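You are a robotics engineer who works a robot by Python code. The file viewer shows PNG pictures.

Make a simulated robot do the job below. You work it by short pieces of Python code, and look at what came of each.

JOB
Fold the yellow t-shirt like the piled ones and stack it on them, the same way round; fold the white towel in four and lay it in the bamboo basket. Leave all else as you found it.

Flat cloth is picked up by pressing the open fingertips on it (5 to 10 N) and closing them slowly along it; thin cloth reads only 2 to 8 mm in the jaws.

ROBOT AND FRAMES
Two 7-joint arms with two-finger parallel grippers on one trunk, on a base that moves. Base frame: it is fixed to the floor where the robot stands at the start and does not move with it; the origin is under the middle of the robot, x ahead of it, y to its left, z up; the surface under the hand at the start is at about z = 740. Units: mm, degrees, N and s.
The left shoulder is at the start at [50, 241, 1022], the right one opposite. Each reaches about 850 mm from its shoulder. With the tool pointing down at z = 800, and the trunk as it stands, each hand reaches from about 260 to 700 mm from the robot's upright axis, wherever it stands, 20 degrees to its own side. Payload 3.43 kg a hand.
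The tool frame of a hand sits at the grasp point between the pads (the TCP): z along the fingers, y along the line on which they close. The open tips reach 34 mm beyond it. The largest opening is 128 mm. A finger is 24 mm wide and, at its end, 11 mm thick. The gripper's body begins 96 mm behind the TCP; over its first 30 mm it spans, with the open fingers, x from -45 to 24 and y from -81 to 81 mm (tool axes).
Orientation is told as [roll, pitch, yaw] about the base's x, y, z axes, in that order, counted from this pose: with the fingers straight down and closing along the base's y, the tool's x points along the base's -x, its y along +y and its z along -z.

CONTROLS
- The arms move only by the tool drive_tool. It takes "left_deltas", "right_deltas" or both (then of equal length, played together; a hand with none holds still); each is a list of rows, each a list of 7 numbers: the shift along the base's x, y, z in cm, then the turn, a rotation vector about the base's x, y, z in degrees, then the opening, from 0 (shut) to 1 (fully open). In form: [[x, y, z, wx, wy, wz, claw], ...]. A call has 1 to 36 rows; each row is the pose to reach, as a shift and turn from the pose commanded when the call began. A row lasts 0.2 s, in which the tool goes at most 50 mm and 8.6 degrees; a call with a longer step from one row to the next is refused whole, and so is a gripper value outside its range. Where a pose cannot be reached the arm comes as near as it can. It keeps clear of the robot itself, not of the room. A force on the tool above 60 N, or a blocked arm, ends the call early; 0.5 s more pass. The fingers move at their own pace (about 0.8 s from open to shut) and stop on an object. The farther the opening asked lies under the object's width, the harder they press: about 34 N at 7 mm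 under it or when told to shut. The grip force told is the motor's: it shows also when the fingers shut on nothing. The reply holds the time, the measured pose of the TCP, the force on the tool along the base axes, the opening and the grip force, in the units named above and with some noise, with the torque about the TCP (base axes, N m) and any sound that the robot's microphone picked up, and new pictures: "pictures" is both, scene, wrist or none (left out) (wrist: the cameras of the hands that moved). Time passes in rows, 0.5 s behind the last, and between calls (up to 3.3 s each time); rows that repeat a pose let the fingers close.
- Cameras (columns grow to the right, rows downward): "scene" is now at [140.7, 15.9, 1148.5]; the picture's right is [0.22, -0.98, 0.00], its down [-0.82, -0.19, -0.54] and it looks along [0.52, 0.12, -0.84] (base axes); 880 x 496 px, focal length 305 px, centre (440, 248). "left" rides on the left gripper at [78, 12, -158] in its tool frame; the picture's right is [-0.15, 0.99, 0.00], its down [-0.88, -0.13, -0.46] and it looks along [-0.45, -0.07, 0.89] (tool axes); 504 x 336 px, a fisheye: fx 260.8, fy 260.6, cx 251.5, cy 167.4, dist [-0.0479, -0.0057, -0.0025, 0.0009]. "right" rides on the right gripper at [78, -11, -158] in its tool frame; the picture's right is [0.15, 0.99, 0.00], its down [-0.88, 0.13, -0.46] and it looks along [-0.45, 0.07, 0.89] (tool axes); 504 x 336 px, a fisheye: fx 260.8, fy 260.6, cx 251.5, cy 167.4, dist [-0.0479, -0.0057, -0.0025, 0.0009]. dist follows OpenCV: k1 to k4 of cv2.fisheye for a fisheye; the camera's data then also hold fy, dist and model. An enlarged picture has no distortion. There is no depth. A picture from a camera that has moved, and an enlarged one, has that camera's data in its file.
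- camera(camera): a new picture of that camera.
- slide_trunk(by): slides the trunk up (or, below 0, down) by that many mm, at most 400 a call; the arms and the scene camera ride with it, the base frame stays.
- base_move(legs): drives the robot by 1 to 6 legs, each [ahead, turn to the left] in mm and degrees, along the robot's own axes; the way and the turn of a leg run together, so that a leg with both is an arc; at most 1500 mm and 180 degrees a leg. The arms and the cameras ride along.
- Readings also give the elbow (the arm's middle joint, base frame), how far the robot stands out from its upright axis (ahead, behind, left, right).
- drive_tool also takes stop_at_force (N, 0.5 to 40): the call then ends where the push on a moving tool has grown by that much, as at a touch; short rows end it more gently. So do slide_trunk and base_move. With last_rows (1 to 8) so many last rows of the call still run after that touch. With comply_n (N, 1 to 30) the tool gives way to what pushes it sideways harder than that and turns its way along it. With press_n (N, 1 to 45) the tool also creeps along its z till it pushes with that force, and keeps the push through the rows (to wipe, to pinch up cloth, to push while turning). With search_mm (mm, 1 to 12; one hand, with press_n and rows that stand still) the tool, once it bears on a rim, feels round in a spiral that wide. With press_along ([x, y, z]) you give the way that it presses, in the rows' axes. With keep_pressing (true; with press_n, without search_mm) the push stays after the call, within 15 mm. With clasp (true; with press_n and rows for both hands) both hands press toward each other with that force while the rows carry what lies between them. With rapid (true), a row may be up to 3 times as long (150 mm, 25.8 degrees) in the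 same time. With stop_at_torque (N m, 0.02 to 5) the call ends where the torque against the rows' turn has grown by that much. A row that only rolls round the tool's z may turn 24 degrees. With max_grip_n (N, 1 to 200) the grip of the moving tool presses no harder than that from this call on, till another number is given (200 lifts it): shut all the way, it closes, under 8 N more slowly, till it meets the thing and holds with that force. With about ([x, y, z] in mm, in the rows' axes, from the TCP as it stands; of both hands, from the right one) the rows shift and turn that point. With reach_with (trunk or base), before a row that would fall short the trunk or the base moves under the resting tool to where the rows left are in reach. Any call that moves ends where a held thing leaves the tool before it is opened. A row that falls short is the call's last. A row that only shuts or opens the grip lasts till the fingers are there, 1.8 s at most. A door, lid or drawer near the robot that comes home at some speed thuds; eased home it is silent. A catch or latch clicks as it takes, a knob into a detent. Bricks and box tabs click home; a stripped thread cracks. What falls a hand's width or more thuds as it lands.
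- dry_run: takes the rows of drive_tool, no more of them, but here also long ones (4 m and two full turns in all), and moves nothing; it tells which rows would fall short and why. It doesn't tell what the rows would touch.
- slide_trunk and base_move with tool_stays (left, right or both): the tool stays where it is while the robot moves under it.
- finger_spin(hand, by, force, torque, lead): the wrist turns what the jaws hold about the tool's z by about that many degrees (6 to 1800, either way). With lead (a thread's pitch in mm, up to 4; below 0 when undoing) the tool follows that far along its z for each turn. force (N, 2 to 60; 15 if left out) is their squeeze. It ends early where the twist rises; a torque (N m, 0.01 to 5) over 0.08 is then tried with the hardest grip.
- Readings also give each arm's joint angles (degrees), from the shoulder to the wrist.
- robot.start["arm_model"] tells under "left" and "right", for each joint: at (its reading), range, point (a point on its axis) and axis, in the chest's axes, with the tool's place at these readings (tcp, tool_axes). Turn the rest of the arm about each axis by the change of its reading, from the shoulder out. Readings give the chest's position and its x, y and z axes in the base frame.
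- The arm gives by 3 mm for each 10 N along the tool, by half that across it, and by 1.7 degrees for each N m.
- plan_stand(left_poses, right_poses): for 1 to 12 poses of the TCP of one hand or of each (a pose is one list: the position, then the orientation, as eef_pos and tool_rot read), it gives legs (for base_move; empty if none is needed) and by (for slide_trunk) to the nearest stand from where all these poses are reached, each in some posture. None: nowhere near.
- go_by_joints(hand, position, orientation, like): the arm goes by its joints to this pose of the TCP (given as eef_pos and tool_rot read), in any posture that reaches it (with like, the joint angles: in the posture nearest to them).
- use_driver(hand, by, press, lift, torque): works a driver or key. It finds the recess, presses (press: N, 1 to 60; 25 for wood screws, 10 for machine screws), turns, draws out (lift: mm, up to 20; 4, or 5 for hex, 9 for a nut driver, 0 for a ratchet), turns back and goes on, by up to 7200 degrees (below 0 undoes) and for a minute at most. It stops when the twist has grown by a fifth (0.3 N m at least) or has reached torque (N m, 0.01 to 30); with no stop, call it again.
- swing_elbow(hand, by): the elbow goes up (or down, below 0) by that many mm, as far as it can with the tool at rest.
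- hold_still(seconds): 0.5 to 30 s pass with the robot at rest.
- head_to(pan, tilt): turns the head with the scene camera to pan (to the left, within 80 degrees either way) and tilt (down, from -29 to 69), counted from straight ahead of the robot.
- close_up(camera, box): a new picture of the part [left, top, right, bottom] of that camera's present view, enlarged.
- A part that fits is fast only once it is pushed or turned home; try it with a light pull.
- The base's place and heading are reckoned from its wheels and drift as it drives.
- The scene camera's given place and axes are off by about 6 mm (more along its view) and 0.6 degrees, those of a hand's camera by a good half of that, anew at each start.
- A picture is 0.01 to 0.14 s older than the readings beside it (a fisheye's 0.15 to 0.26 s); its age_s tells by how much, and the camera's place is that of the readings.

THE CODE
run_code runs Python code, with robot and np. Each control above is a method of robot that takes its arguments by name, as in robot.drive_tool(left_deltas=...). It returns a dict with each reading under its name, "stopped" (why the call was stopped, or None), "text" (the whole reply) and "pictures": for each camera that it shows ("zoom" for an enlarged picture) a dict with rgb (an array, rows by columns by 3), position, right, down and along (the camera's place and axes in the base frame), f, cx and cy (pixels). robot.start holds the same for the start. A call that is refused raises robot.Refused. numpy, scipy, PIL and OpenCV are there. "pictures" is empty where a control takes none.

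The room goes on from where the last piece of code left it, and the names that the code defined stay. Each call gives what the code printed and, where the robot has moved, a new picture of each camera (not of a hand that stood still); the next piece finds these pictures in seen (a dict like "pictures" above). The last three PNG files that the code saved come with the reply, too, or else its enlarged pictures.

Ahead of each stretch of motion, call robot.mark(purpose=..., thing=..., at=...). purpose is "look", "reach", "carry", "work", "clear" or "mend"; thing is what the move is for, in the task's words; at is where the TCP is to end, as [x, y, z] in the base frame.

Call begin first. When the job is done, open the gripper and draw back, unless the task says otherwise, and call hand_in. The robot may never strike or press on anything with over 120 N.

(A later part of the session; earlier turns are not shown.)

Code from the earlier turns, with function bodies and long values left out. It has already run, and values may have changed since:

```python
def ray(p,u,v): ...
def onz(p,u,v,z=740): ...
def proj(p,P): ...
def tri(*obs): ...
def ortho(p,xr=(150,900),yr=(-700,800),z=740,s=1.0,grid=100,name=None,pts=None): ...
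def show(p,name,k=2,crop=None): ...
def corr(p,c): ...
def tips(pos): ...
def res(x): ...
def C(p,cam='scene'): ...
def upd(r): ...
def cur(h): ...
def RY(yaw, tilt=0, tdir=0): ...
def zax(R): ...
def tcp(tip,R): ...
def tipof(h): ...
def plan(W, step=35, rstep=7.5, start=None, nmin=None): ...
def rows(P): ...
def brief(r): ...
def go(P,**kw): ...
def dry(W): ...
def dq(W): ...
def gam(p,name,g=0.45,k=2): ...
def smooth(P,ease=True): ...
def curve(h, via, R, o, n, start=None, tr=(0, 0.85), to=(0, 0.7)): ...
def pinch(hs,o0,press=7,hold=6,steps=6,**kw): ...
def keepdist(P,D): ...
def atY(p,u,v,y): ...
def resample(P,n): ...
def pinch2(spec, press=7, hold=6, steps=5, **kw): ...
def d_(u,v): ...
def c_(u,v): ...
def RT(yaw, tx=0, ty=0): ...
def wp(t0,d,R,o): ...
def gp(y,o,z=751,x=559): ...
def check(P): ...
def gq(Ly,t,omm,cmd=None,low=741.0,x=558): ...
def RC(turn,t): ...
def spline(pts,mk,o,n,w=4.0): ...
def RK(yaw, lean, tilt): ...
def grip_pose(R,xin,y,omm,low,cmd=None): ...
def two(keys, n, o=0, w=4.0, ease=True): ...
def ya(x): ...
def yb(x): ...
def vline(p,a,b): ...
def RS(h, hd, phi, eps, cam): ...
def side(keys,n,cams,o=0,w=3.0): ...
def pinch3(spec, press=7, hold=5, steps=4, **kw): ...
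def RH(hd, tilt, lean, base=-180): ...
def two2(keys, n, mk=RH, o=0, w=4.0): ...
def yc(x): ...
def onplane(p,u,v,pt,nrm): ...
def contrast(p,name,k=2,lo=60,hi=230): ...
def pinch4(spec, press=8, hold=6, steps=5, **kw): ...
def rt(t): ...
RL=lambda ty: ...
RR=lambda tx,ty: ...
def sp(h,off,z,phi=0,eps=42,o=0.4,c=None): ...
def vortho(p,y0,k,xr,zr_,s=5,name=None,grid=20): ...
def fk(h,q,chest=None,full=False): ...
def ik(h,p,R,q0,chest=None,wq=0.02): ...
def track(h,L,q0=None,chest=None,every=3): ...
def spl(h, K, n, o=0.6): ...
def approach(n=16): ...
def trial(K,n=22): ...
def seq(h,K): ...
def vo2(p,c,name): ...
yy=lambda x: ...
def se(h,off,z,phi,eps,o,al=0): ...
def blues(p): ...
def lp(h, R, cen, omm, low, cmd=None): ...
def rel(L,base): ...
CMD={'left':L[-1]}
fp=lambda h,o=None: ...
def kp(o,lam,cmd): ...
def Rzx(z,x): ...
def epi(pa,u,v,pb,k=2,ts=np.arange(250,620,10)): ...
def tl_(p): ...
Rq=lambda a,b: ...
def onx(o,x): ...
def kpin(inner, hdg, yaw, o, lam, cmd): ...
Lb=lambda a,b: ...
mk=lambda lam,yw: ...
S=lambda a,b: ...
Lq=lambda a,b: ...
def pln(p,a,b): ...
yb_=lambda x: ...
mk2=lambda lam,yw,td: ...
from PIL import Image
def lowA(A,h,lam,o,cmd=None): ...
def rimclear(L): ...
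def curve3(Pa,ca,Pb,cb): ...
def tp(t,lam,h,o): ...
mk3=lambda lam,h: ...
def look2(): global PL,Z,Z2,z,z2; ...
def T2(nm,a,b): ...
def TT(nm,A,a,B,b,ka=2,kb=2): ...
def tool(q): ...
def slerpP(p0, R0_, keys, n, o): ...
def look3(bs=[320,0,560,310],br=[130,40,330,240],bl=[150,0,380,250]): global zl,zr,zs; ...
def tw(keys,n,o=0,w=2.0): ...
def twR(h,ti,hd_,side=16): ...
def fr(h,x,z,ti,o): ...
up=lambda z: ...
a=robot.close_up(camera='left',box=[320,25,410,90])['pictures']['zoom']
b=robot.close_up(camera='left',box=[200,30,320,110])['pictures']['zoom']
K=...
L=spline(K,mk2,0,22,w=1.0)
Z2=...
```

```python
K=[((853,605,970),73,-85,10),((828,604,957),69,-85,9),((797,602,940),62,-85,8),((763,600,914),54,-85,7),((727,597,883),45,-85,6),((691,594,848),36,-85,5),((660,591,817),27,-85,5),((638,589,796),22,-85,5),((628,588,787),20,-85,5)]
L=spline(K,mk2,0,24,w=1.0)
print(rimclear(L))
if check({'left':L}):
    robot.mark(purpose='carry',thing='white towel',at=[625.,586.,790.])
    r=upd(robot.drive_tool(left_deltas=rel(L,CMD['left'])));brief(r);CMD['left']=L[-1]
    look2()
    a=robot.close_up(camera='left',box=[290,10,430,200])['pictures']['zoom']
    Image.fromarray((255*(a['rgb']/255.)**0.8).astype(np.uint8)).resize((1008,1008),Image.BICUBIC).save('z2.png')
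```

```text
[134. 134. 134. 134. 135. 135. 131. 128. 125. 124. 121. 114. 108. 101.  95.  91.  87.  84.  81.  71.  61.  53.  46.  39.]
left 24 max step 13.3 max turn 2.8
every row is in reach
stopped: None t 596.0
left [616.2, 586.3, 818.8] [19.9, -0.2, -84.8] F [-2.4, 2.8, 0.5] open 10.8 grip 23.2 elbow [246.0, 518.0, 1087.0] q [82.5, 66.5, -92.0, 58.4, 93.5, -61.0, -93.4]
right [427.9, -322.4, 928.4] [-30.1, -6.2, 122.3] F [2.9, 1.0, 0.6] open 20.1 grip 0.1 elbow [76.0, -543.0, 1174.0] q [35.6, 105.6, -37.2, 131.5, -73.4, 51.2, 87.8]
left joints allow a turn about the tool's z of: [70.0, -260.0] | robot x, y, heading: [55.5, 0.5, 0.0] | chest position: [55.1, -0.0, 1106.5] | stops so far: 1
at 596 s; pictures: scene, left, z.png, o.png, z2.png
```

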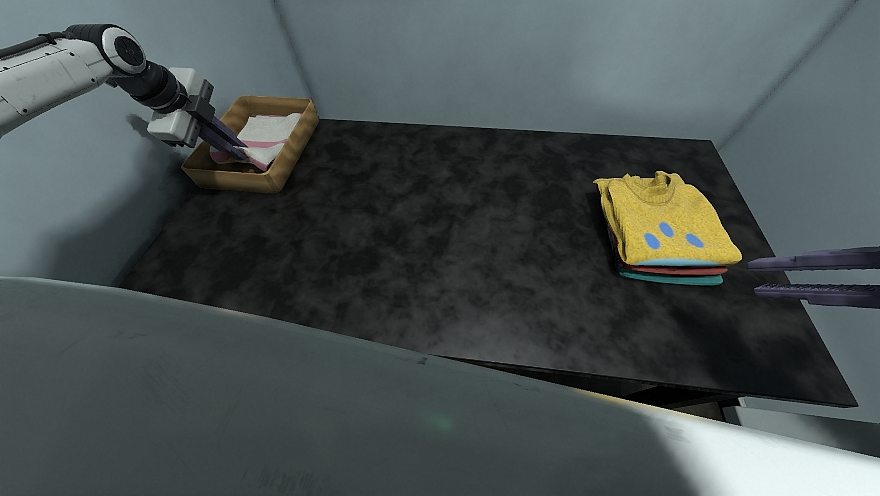

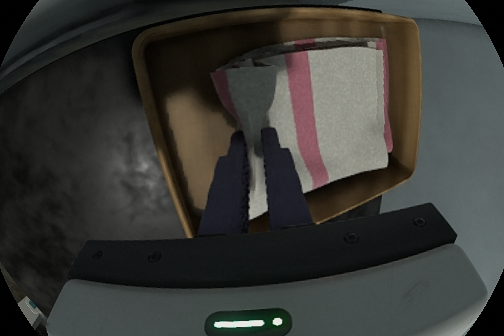

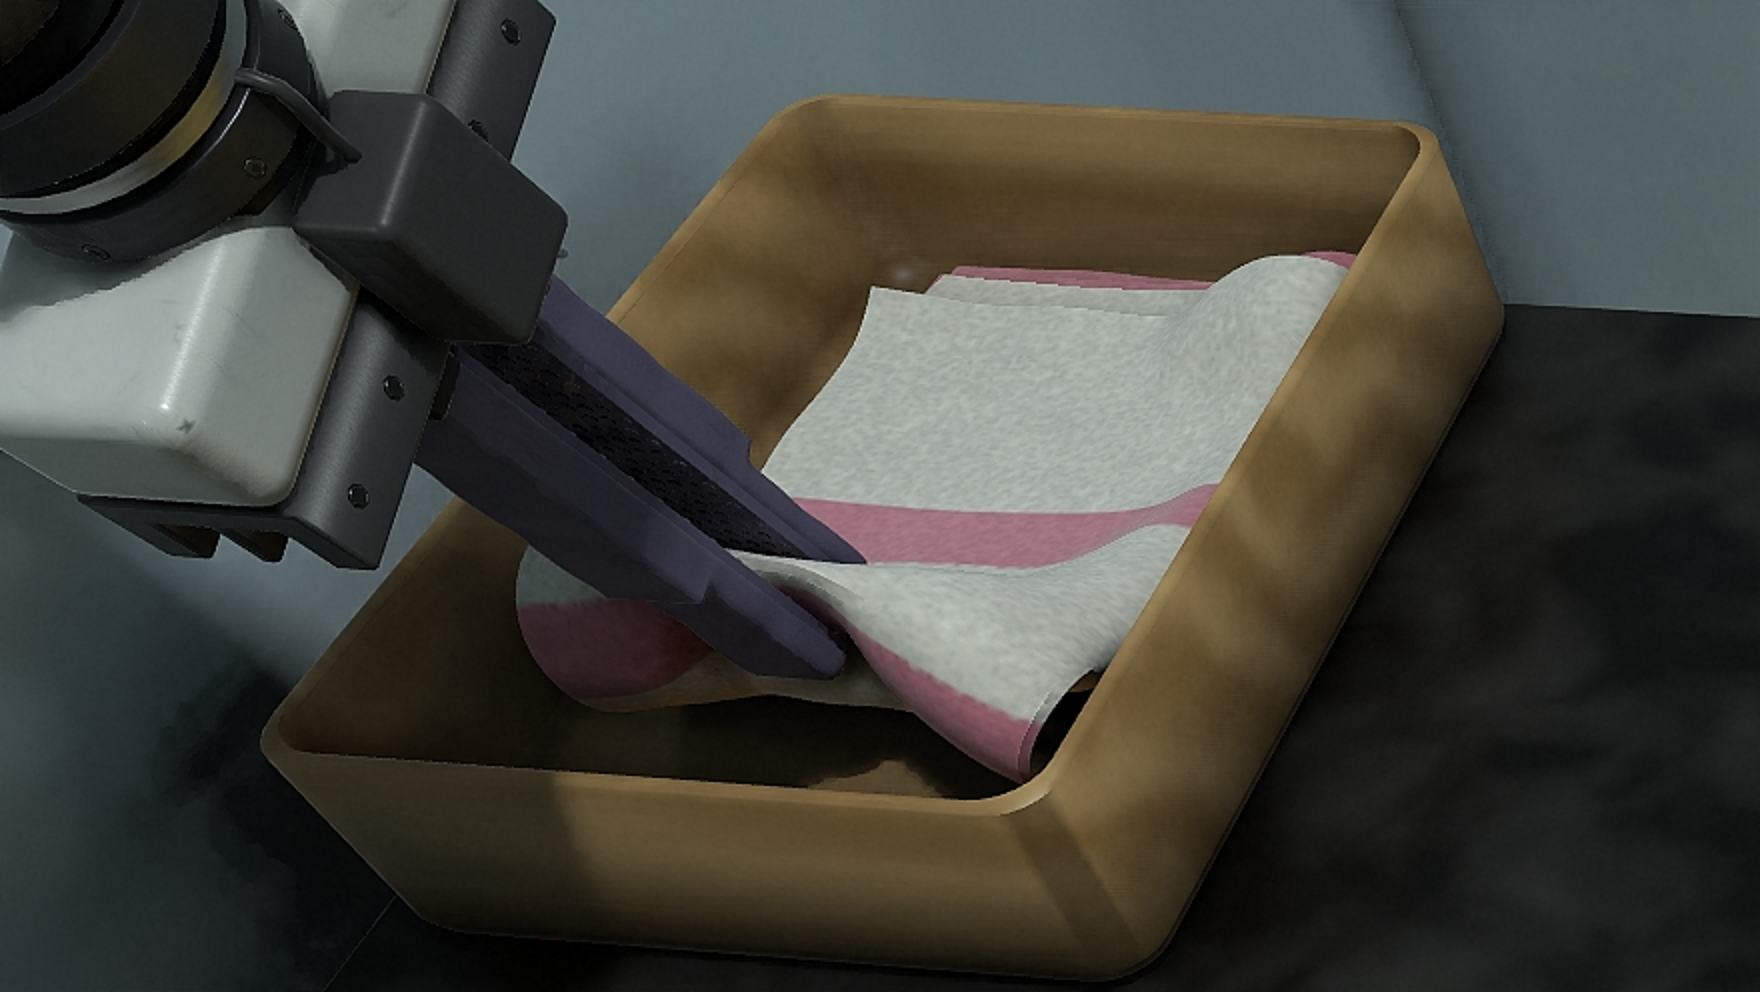

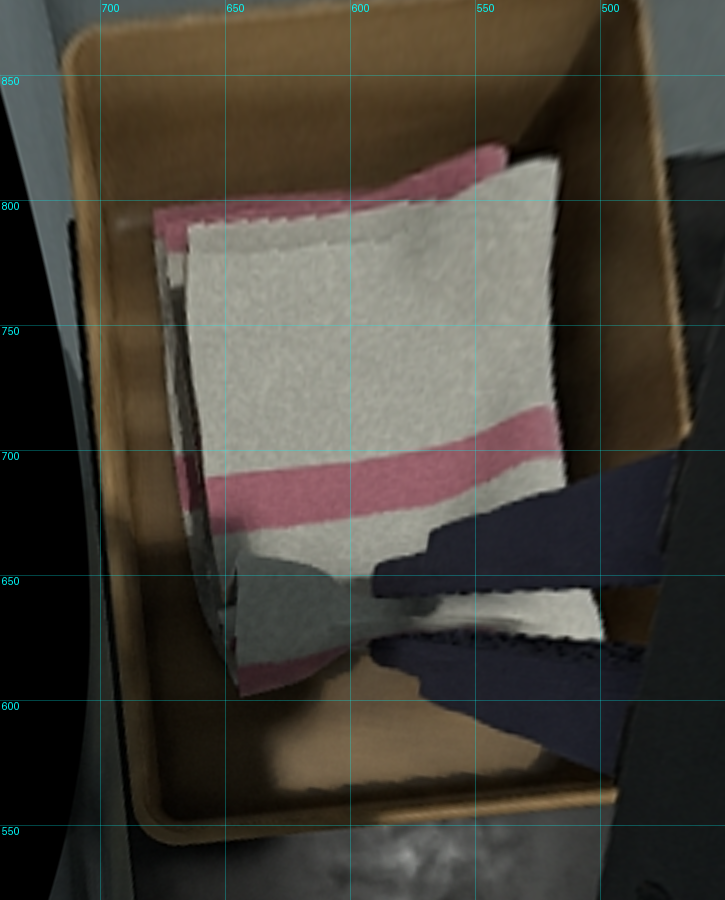

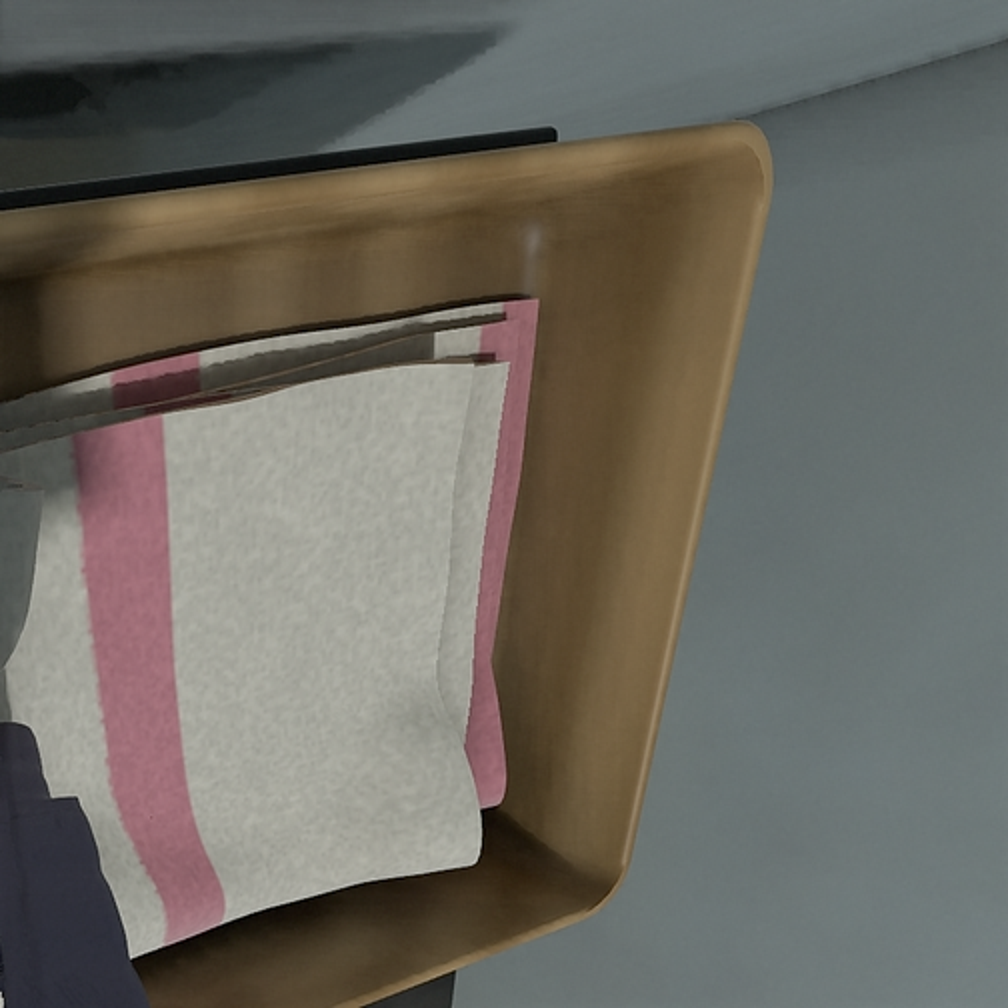

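```python
inn=np.array([636.,588.5,759.5])
up=lambda z,dx=0:inn+np.array([dx,0,z])
L=[kpin(up(22,-2),5,-85,11,19,0),kpin(up(13,-1),5,-85,11,18,0),kpin(up(5),5,-85,11,17,0),kpin(up(0),5,-85,11,16,0)]
L+=[kpin(up(0),5,-85,11,15,20),kpin(up(0),5,-85,16,13,28),kpin(up(0),5,-85,24,11,36),kpin(up(0),5,-85,32,10,40),kpin(up(0),5,-85,39,9,40),kpin(up(3),5,-85,40,9,40),
    kpin(up(12),5,-85,40,9,40),kpin(up(26,-1),5,-85,40,9,40),kpin(up(44,-1),5,-85,40,10,40),kpin(up(68,0),5,-85,40,12,40),kpin(up(90,2),5,-85,40,15,40),kpin(up(104,4),5,-85,40,18,40)]
print(rimclear(L))
if check({'left':L}) and rimclear(L).min()>=3:
    robot.mark(purpose='clear',thing='white towel',at=[float(v) for v in L[-1][0]])
    r=upd(robot.drive_tool(left_deltas=rel(L,CMD['left'])));brief(r);CMD['left']=L[-1]
    look2()
```

```text
[38. 36. 35. 34. 25. 22. 16. 11.  8.  8. 10. 12. 23. 33. 48. 59.]
left 16 max step 23.1 max turn 3.0
every row is in reach
stopped: None t 599.6
left [609.8, 585.4, 890.0] [18.2, -0.2, -85.1] F [-2.3, 1.3, 2.2] open 40.3 grip 0.1 elbow [242.0, 520.0, 1111.0] q [91.5, 67.6, -91.1, 60.0, 91.4, -72.4, -92.8]
right [427.8, -322.2, 928.6] [-30.1, -6.2, 122.3] F [2.3, 1.3, 0.9] open 20.1 grip 0.0 elbow [76.0, -543.0, 1175.0] q [35.5, 105.6, -37.4, 131.6, -73.6, 51.0, 87.8]
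left joints allow a turn about the tool's z of: [80.0, -260.0] | robot x, y, heading: [55.5, 0.5, 0.0] | chest position: [54.9, 0.1, 1107.7] | stops so far: 1
at 600 s; pictures: scene, left, z2.png, z.png, o.png
```

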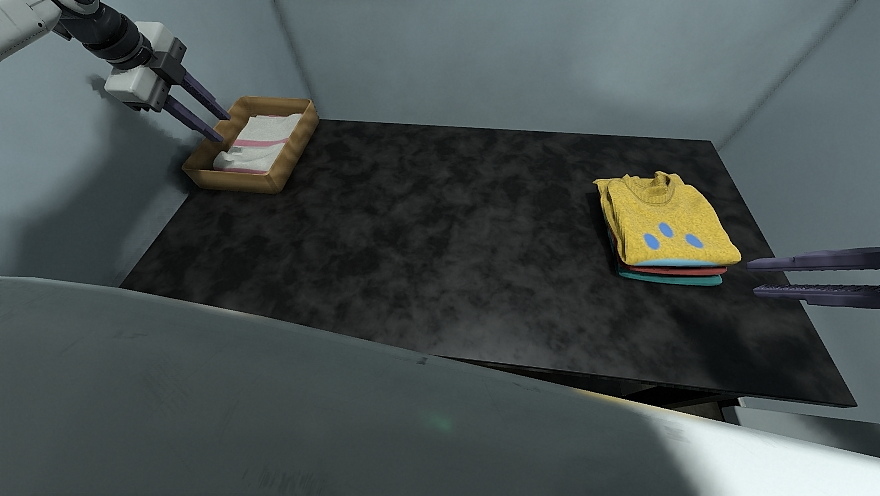

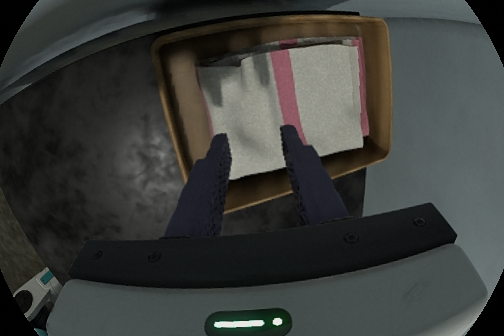

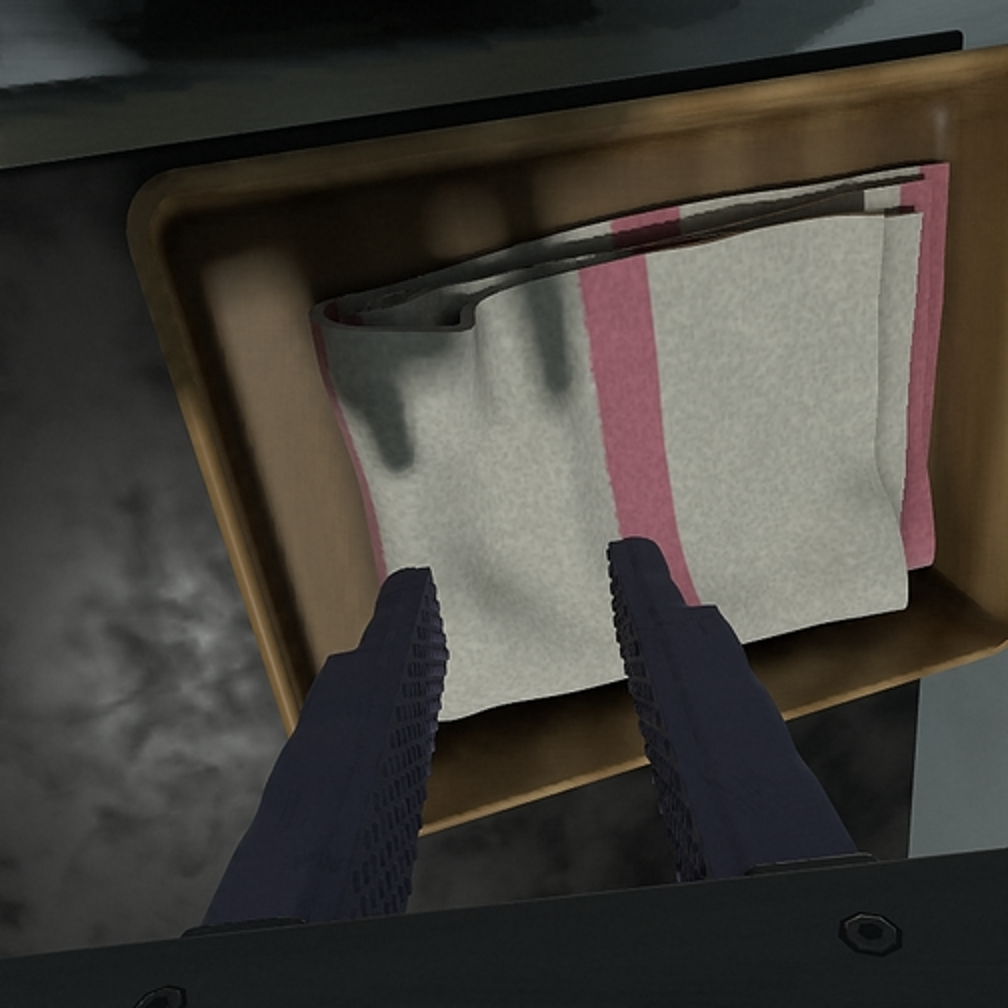

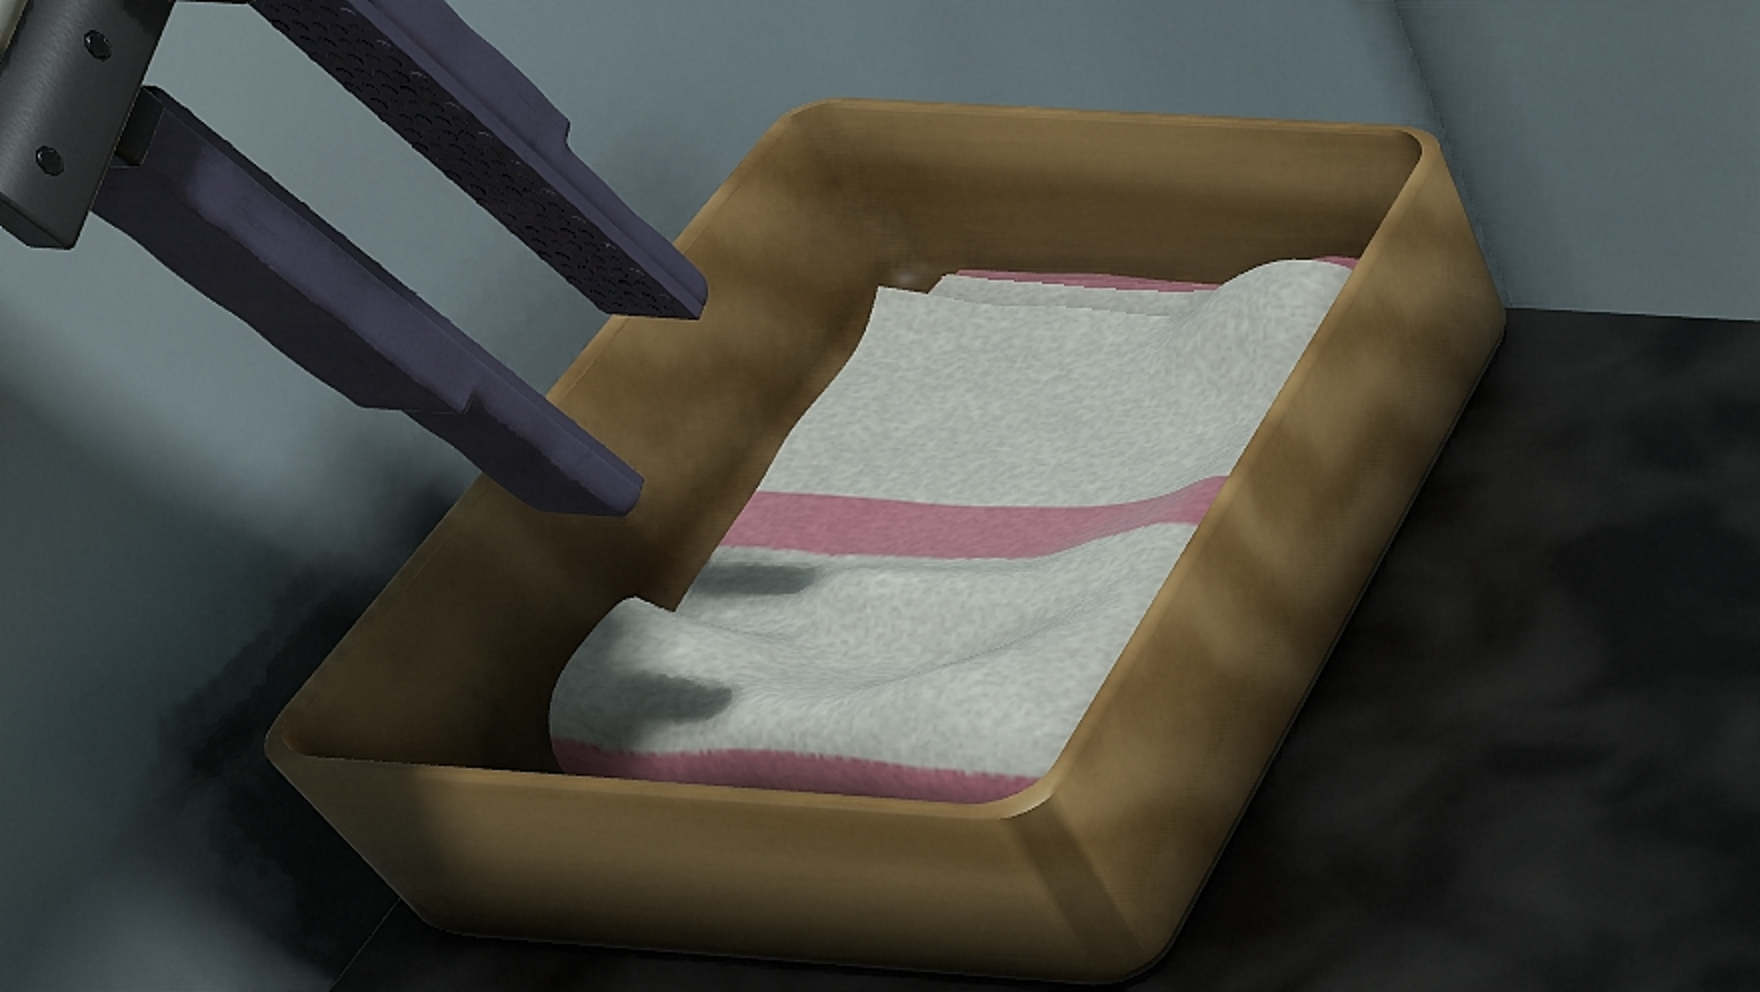

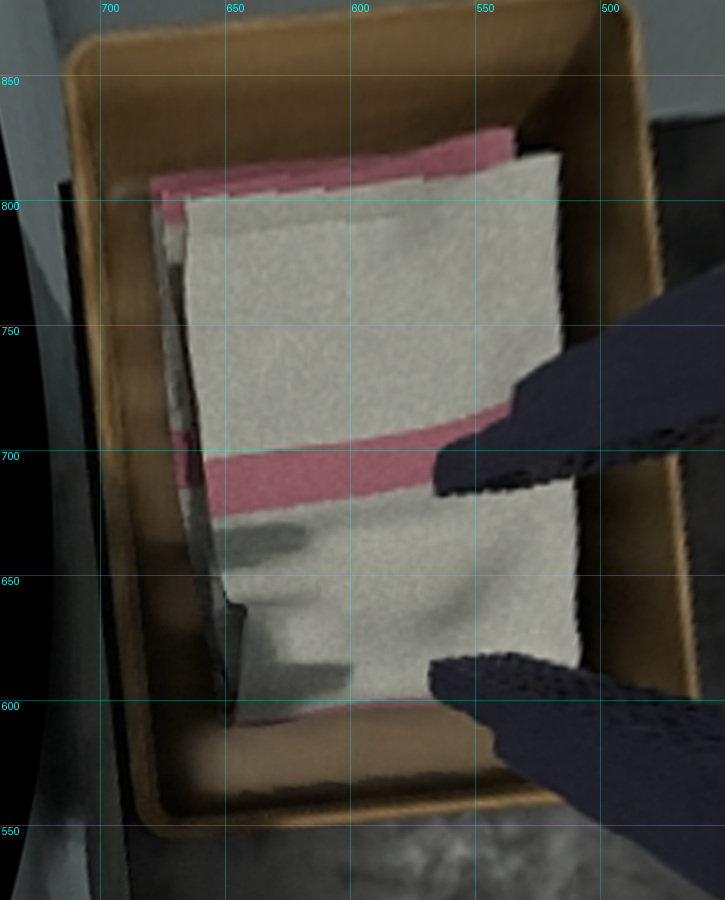

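```python
T2('loop top kink',(636,597),(470,328));T2('loop near top',(560,670),(335,332));T2('stripe end',(553,738),(313,322))
T2('L4 corner',(878,287),(883,217));T2('L3 corner',(945,274),(921,213));T2('L4 stripe far left',(758,492),(646,254));T2('L4 stripe near left',(718,546),(578,268))
T2('white F1 corner top',(1290,260),(885,500))
for nm,uv,zz in[('L1 corner',(948,164),749),('L2 corner',(928,181),753)]: print(nm,onz(Z2,uv[0]/2,uv[1]/2,zz).round())
b=robot.close_up(camera='left',box=[185,40,285,120])['pictures']['zoom']
Image.fromarray((255*(b['rgb']/255.)**0.6).astype(np.uint8)).resize((1008,1008),Image.BICUBIC).save('b.png')
```

```text
loop top kink (array([631.8, 642.6, 781.6]), [1.3, 1.3])
loop near top (array([596.6, 642.7, 784.3]), [3.1, 3.1])
stripe end (array([589.6, 646.6, 770.6]), [0.2, 0.2])
L4 corner (array([774.2, 664.9, 774.2]), [3.4, 3.4])
L3 corner (array([799.3, 665.7, 762. ]), [3.6, 3.6])
L4 stripe far left (array([695. , 659. , 764.2]), [2.5, 2.5])
L4 stripe near left (array([672. , 656.3, 764.4]), [2.1, 2.1])
white F1 corner top (array([810.1, 561.9, 762.9]), [5.0, 5.0])
L1 corner [824. 680. 749.]
L2 corner [813. 675. 753.]
at 600 s; pictures: b.png
```

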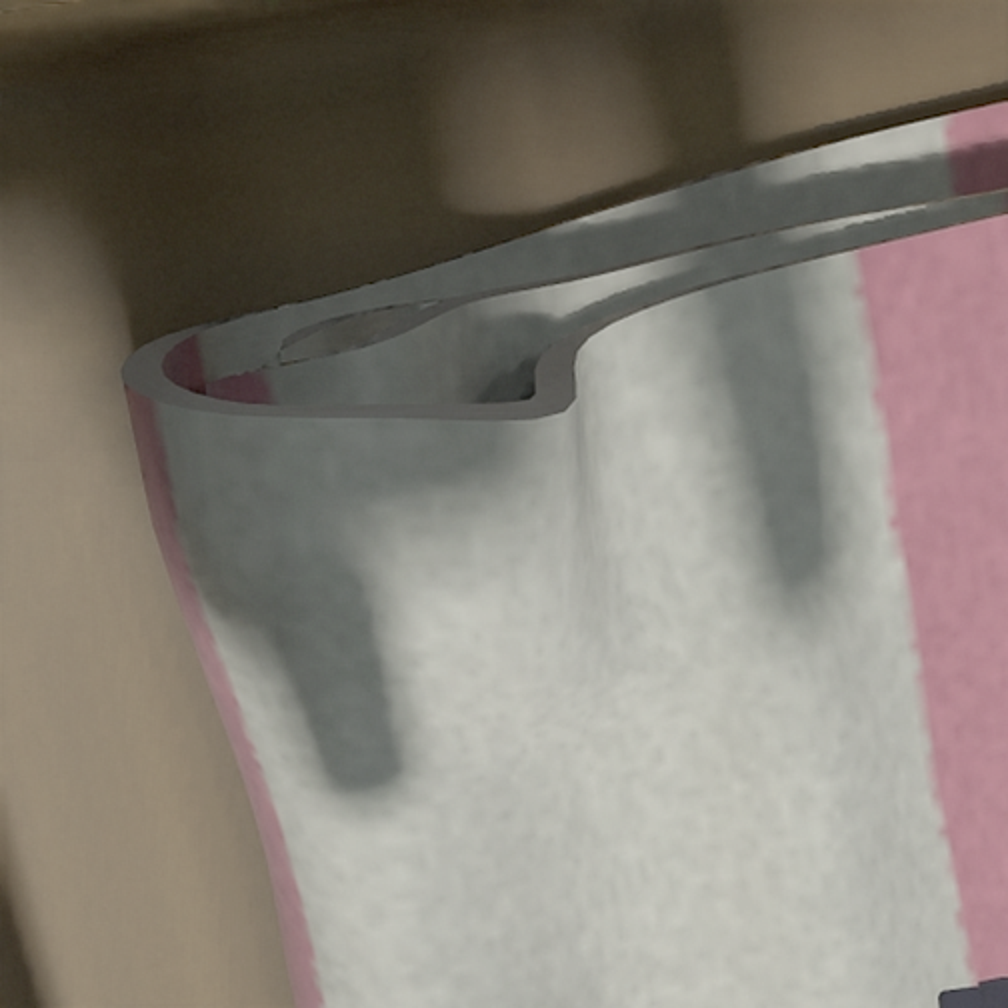

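```python
print(CMD['left'])
look2()
```

```text
(array([610.6, 585.9, 889.7]), Rotation.from_matrix(array([[ 0.1,  0.9, -0.3],
                            [-1. ,  0.1, -0. ],
                            [-0. ,  0.3,  1. ]])), 0.3125)
at 600 s; pictures: z2.png, z.png, o.png
```

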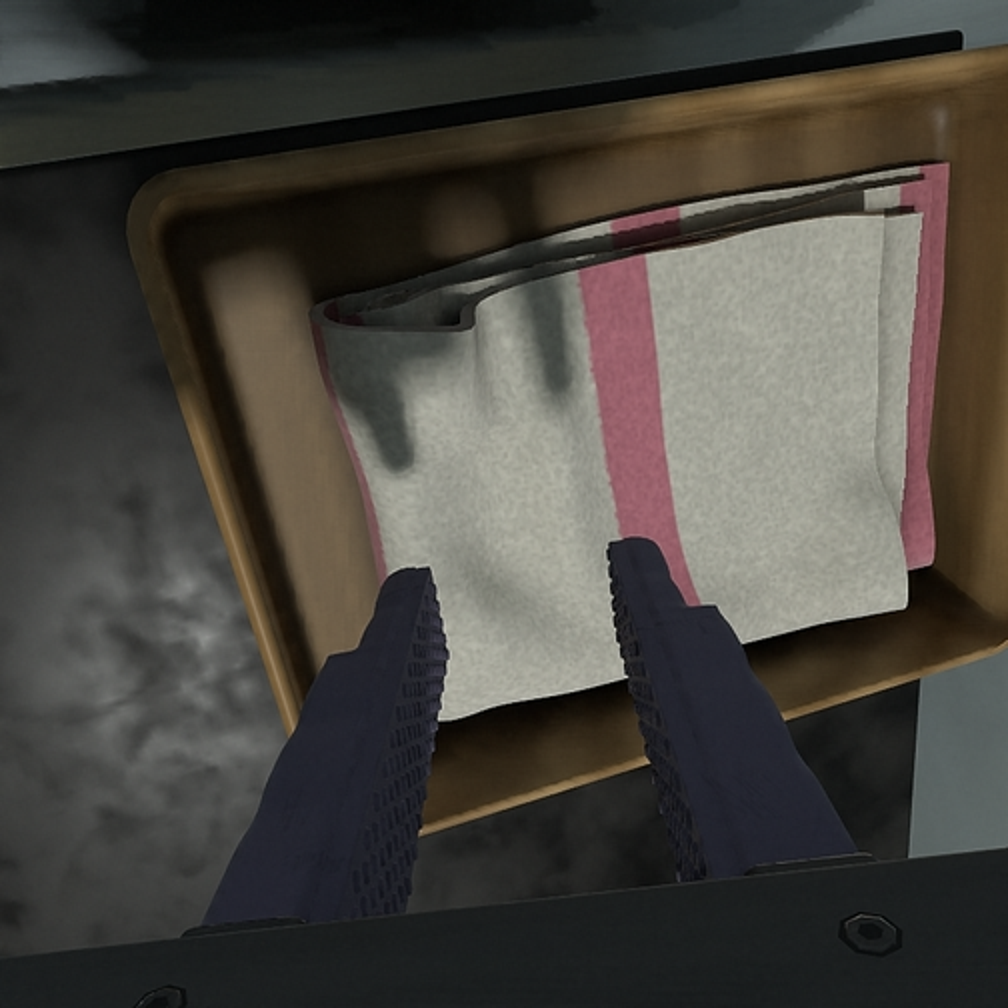

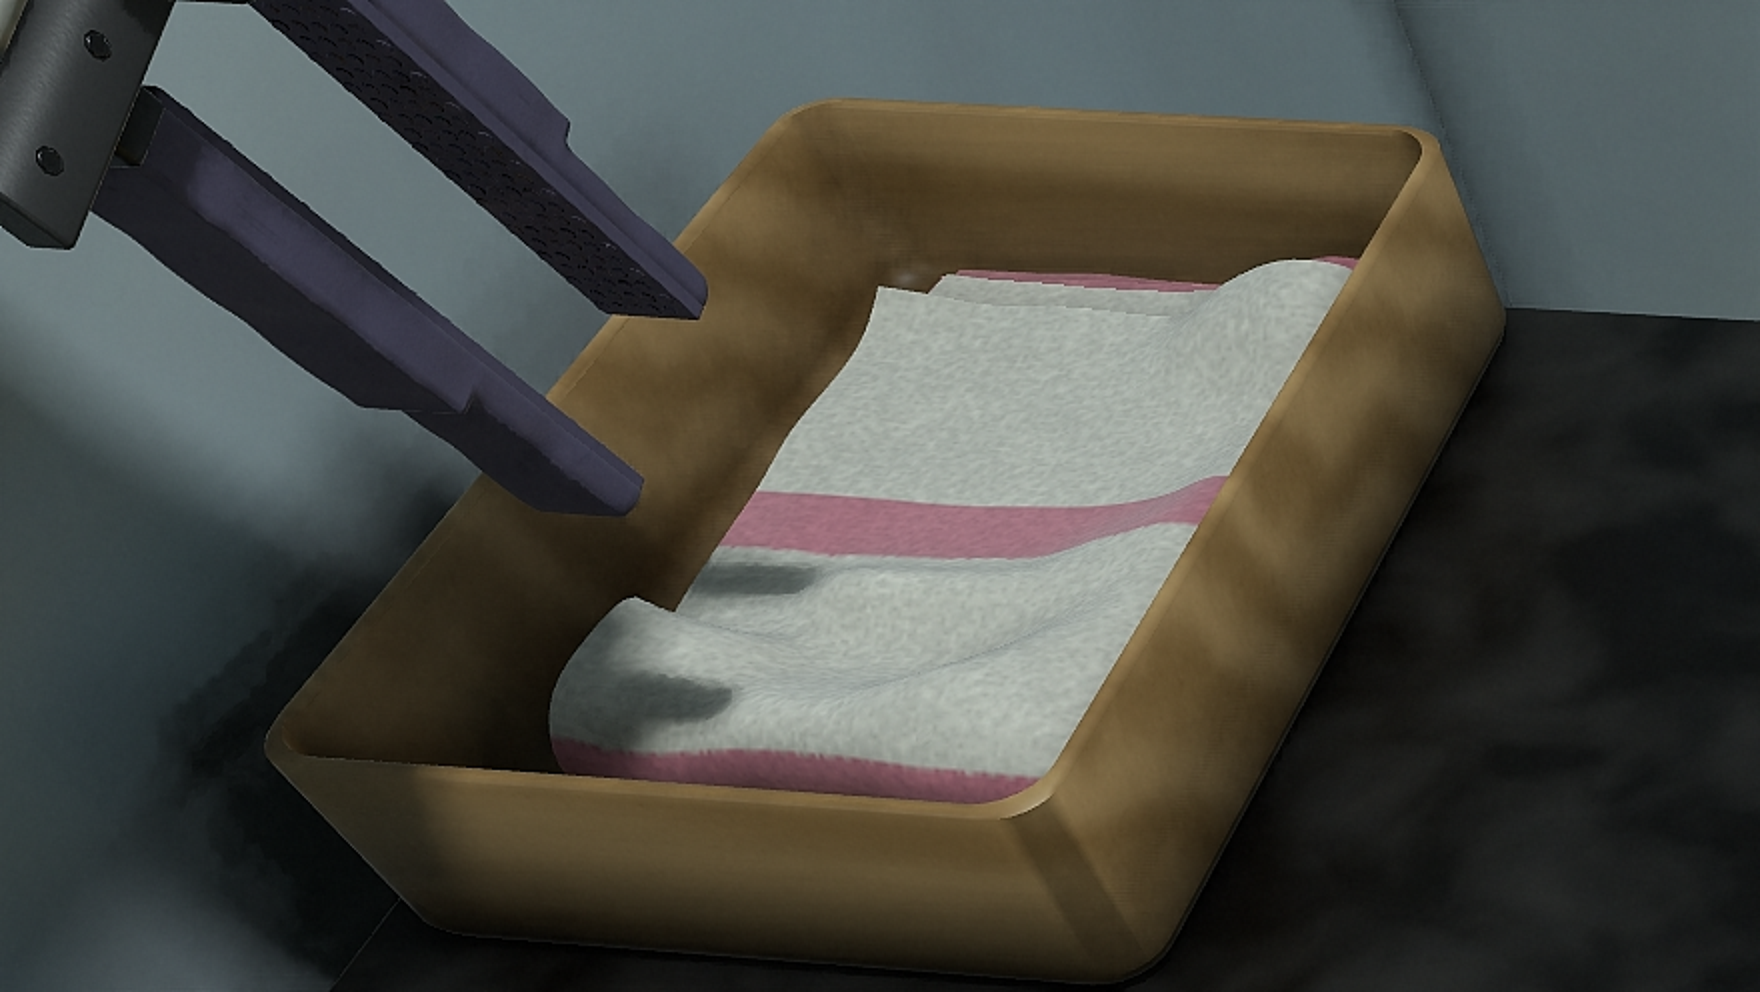

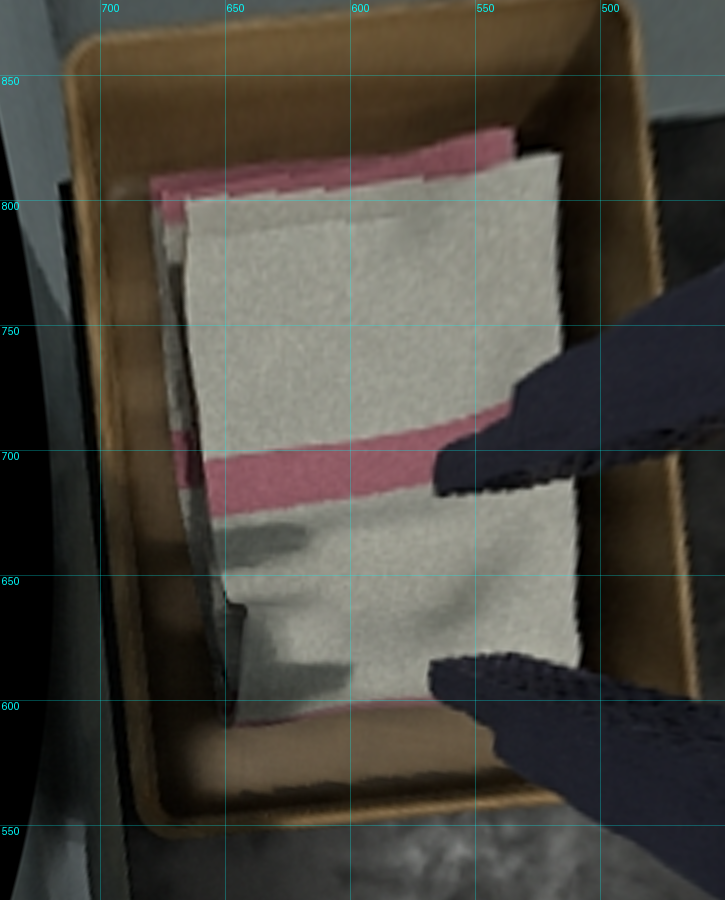

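```python
goal=np.array([450.,400.,950.])
Rg=mk2(10,-60,5)
L=curve('left',[[590,565,930],goal],Rg,0.5,10,start=CMD['left'])
print(rimclear(L))
if check({'left':L}):
    robot.mark(purpose='clear',thing='white towel',at=[float(v) for v in goal])
    r=upd(robot.drive_tool(left_deltas=rel(L,CMD['left'])));brief(r);CMD['left']=L[-1]
```

```text
[ 63.  70.  80.  93. 109. 115. 121. 131. 143. 154.]
left 10 max step 31.2 max turn 3.2
every row is in reach
stopped: None t 602.1
left [449.3, 399.6, 950.3] [9.0, -4.2, -60.3] F [-1.8, 1.0, 0.9] open 63.8 grip 0.1 elbow [157.0, 547.0, 1117.0] q [98.1, 83.9, -83.9, 117.9, 91.2, -94.4, -26.0]
right [427.9, -322.3, 928.4] [-30.1, -6.3, 122.3] F [2.7, 1.2, 1.0] open 20.1 grip 0.1 elbow [76.0, -543.0, 1175.0] q [35.5, 105.6, -37.4, 131.6, -73.6, 51.0, 87.8]
left joints allow a turn about the tool's z of: [140.0, -190.0] | robot x, y, heading: [55.5, 0.5, 0.0] | chest position: [55.1, 0.1, 1107.7] | stops so far: 1
at 602 s; pictures: scene, left
```

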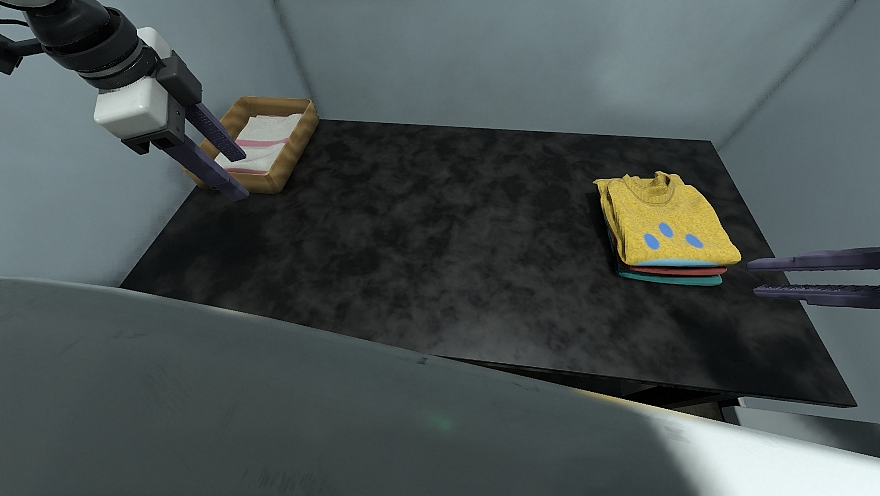

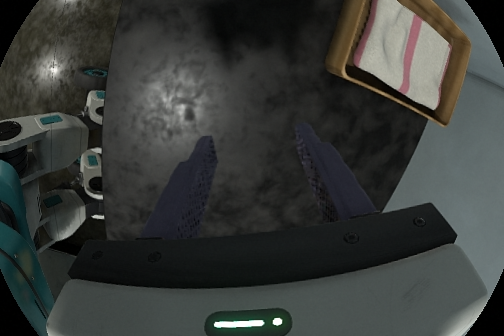

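```python
a=robot.close_up(camera='scene',box=[560,150,780,300])['pictures']['zoom'];Image.fromarray(a['rgb']).resize((1320,744),Image.BICUBIC).save('a.png')
b=robot.close_up(camera='left',box=[320,0,490,140])['pictures']['zoom'];Image.fromarray(b['rgb']).resize((b['rgb'].shape[1]*2,b['rgb'].shape[0]*2),Image.BICUBIC).save('b.png')
Image.fromarray(robot.start['pictures']['scene']['rgb']).save('c.png')
```

```text
at 602 s; pictures: a.png, b.png, c.png
```

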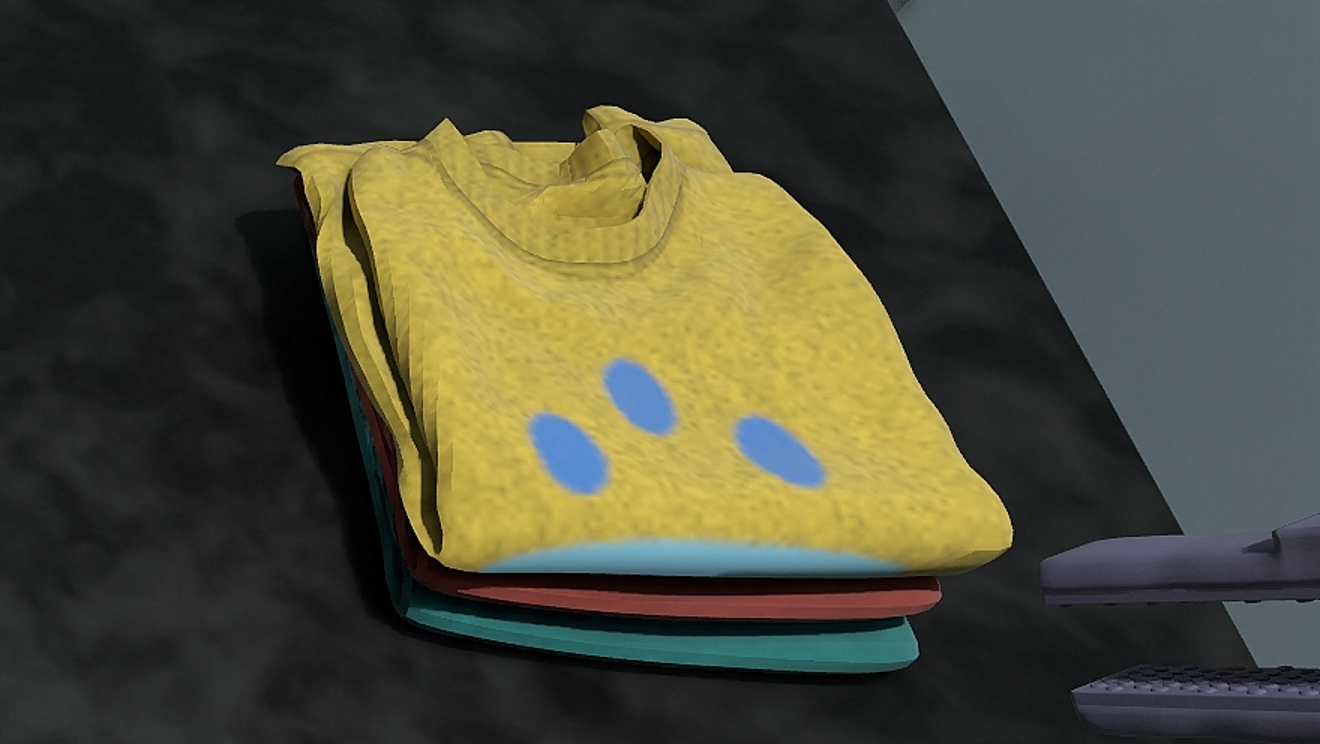

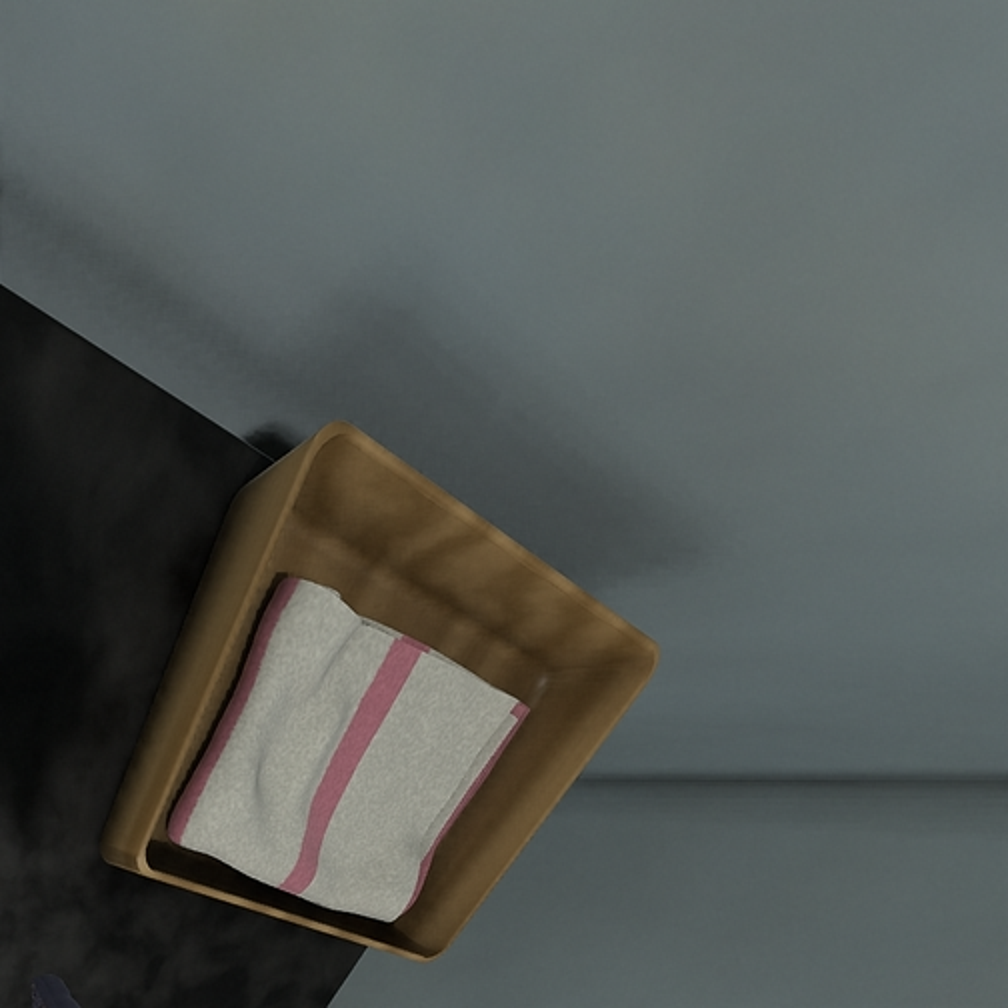

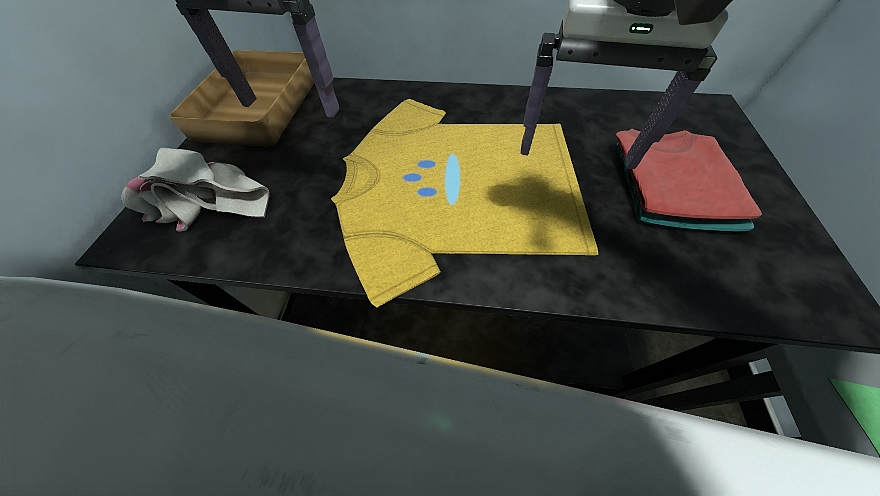

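Request:
hand_in()

```text
Handed in.
```

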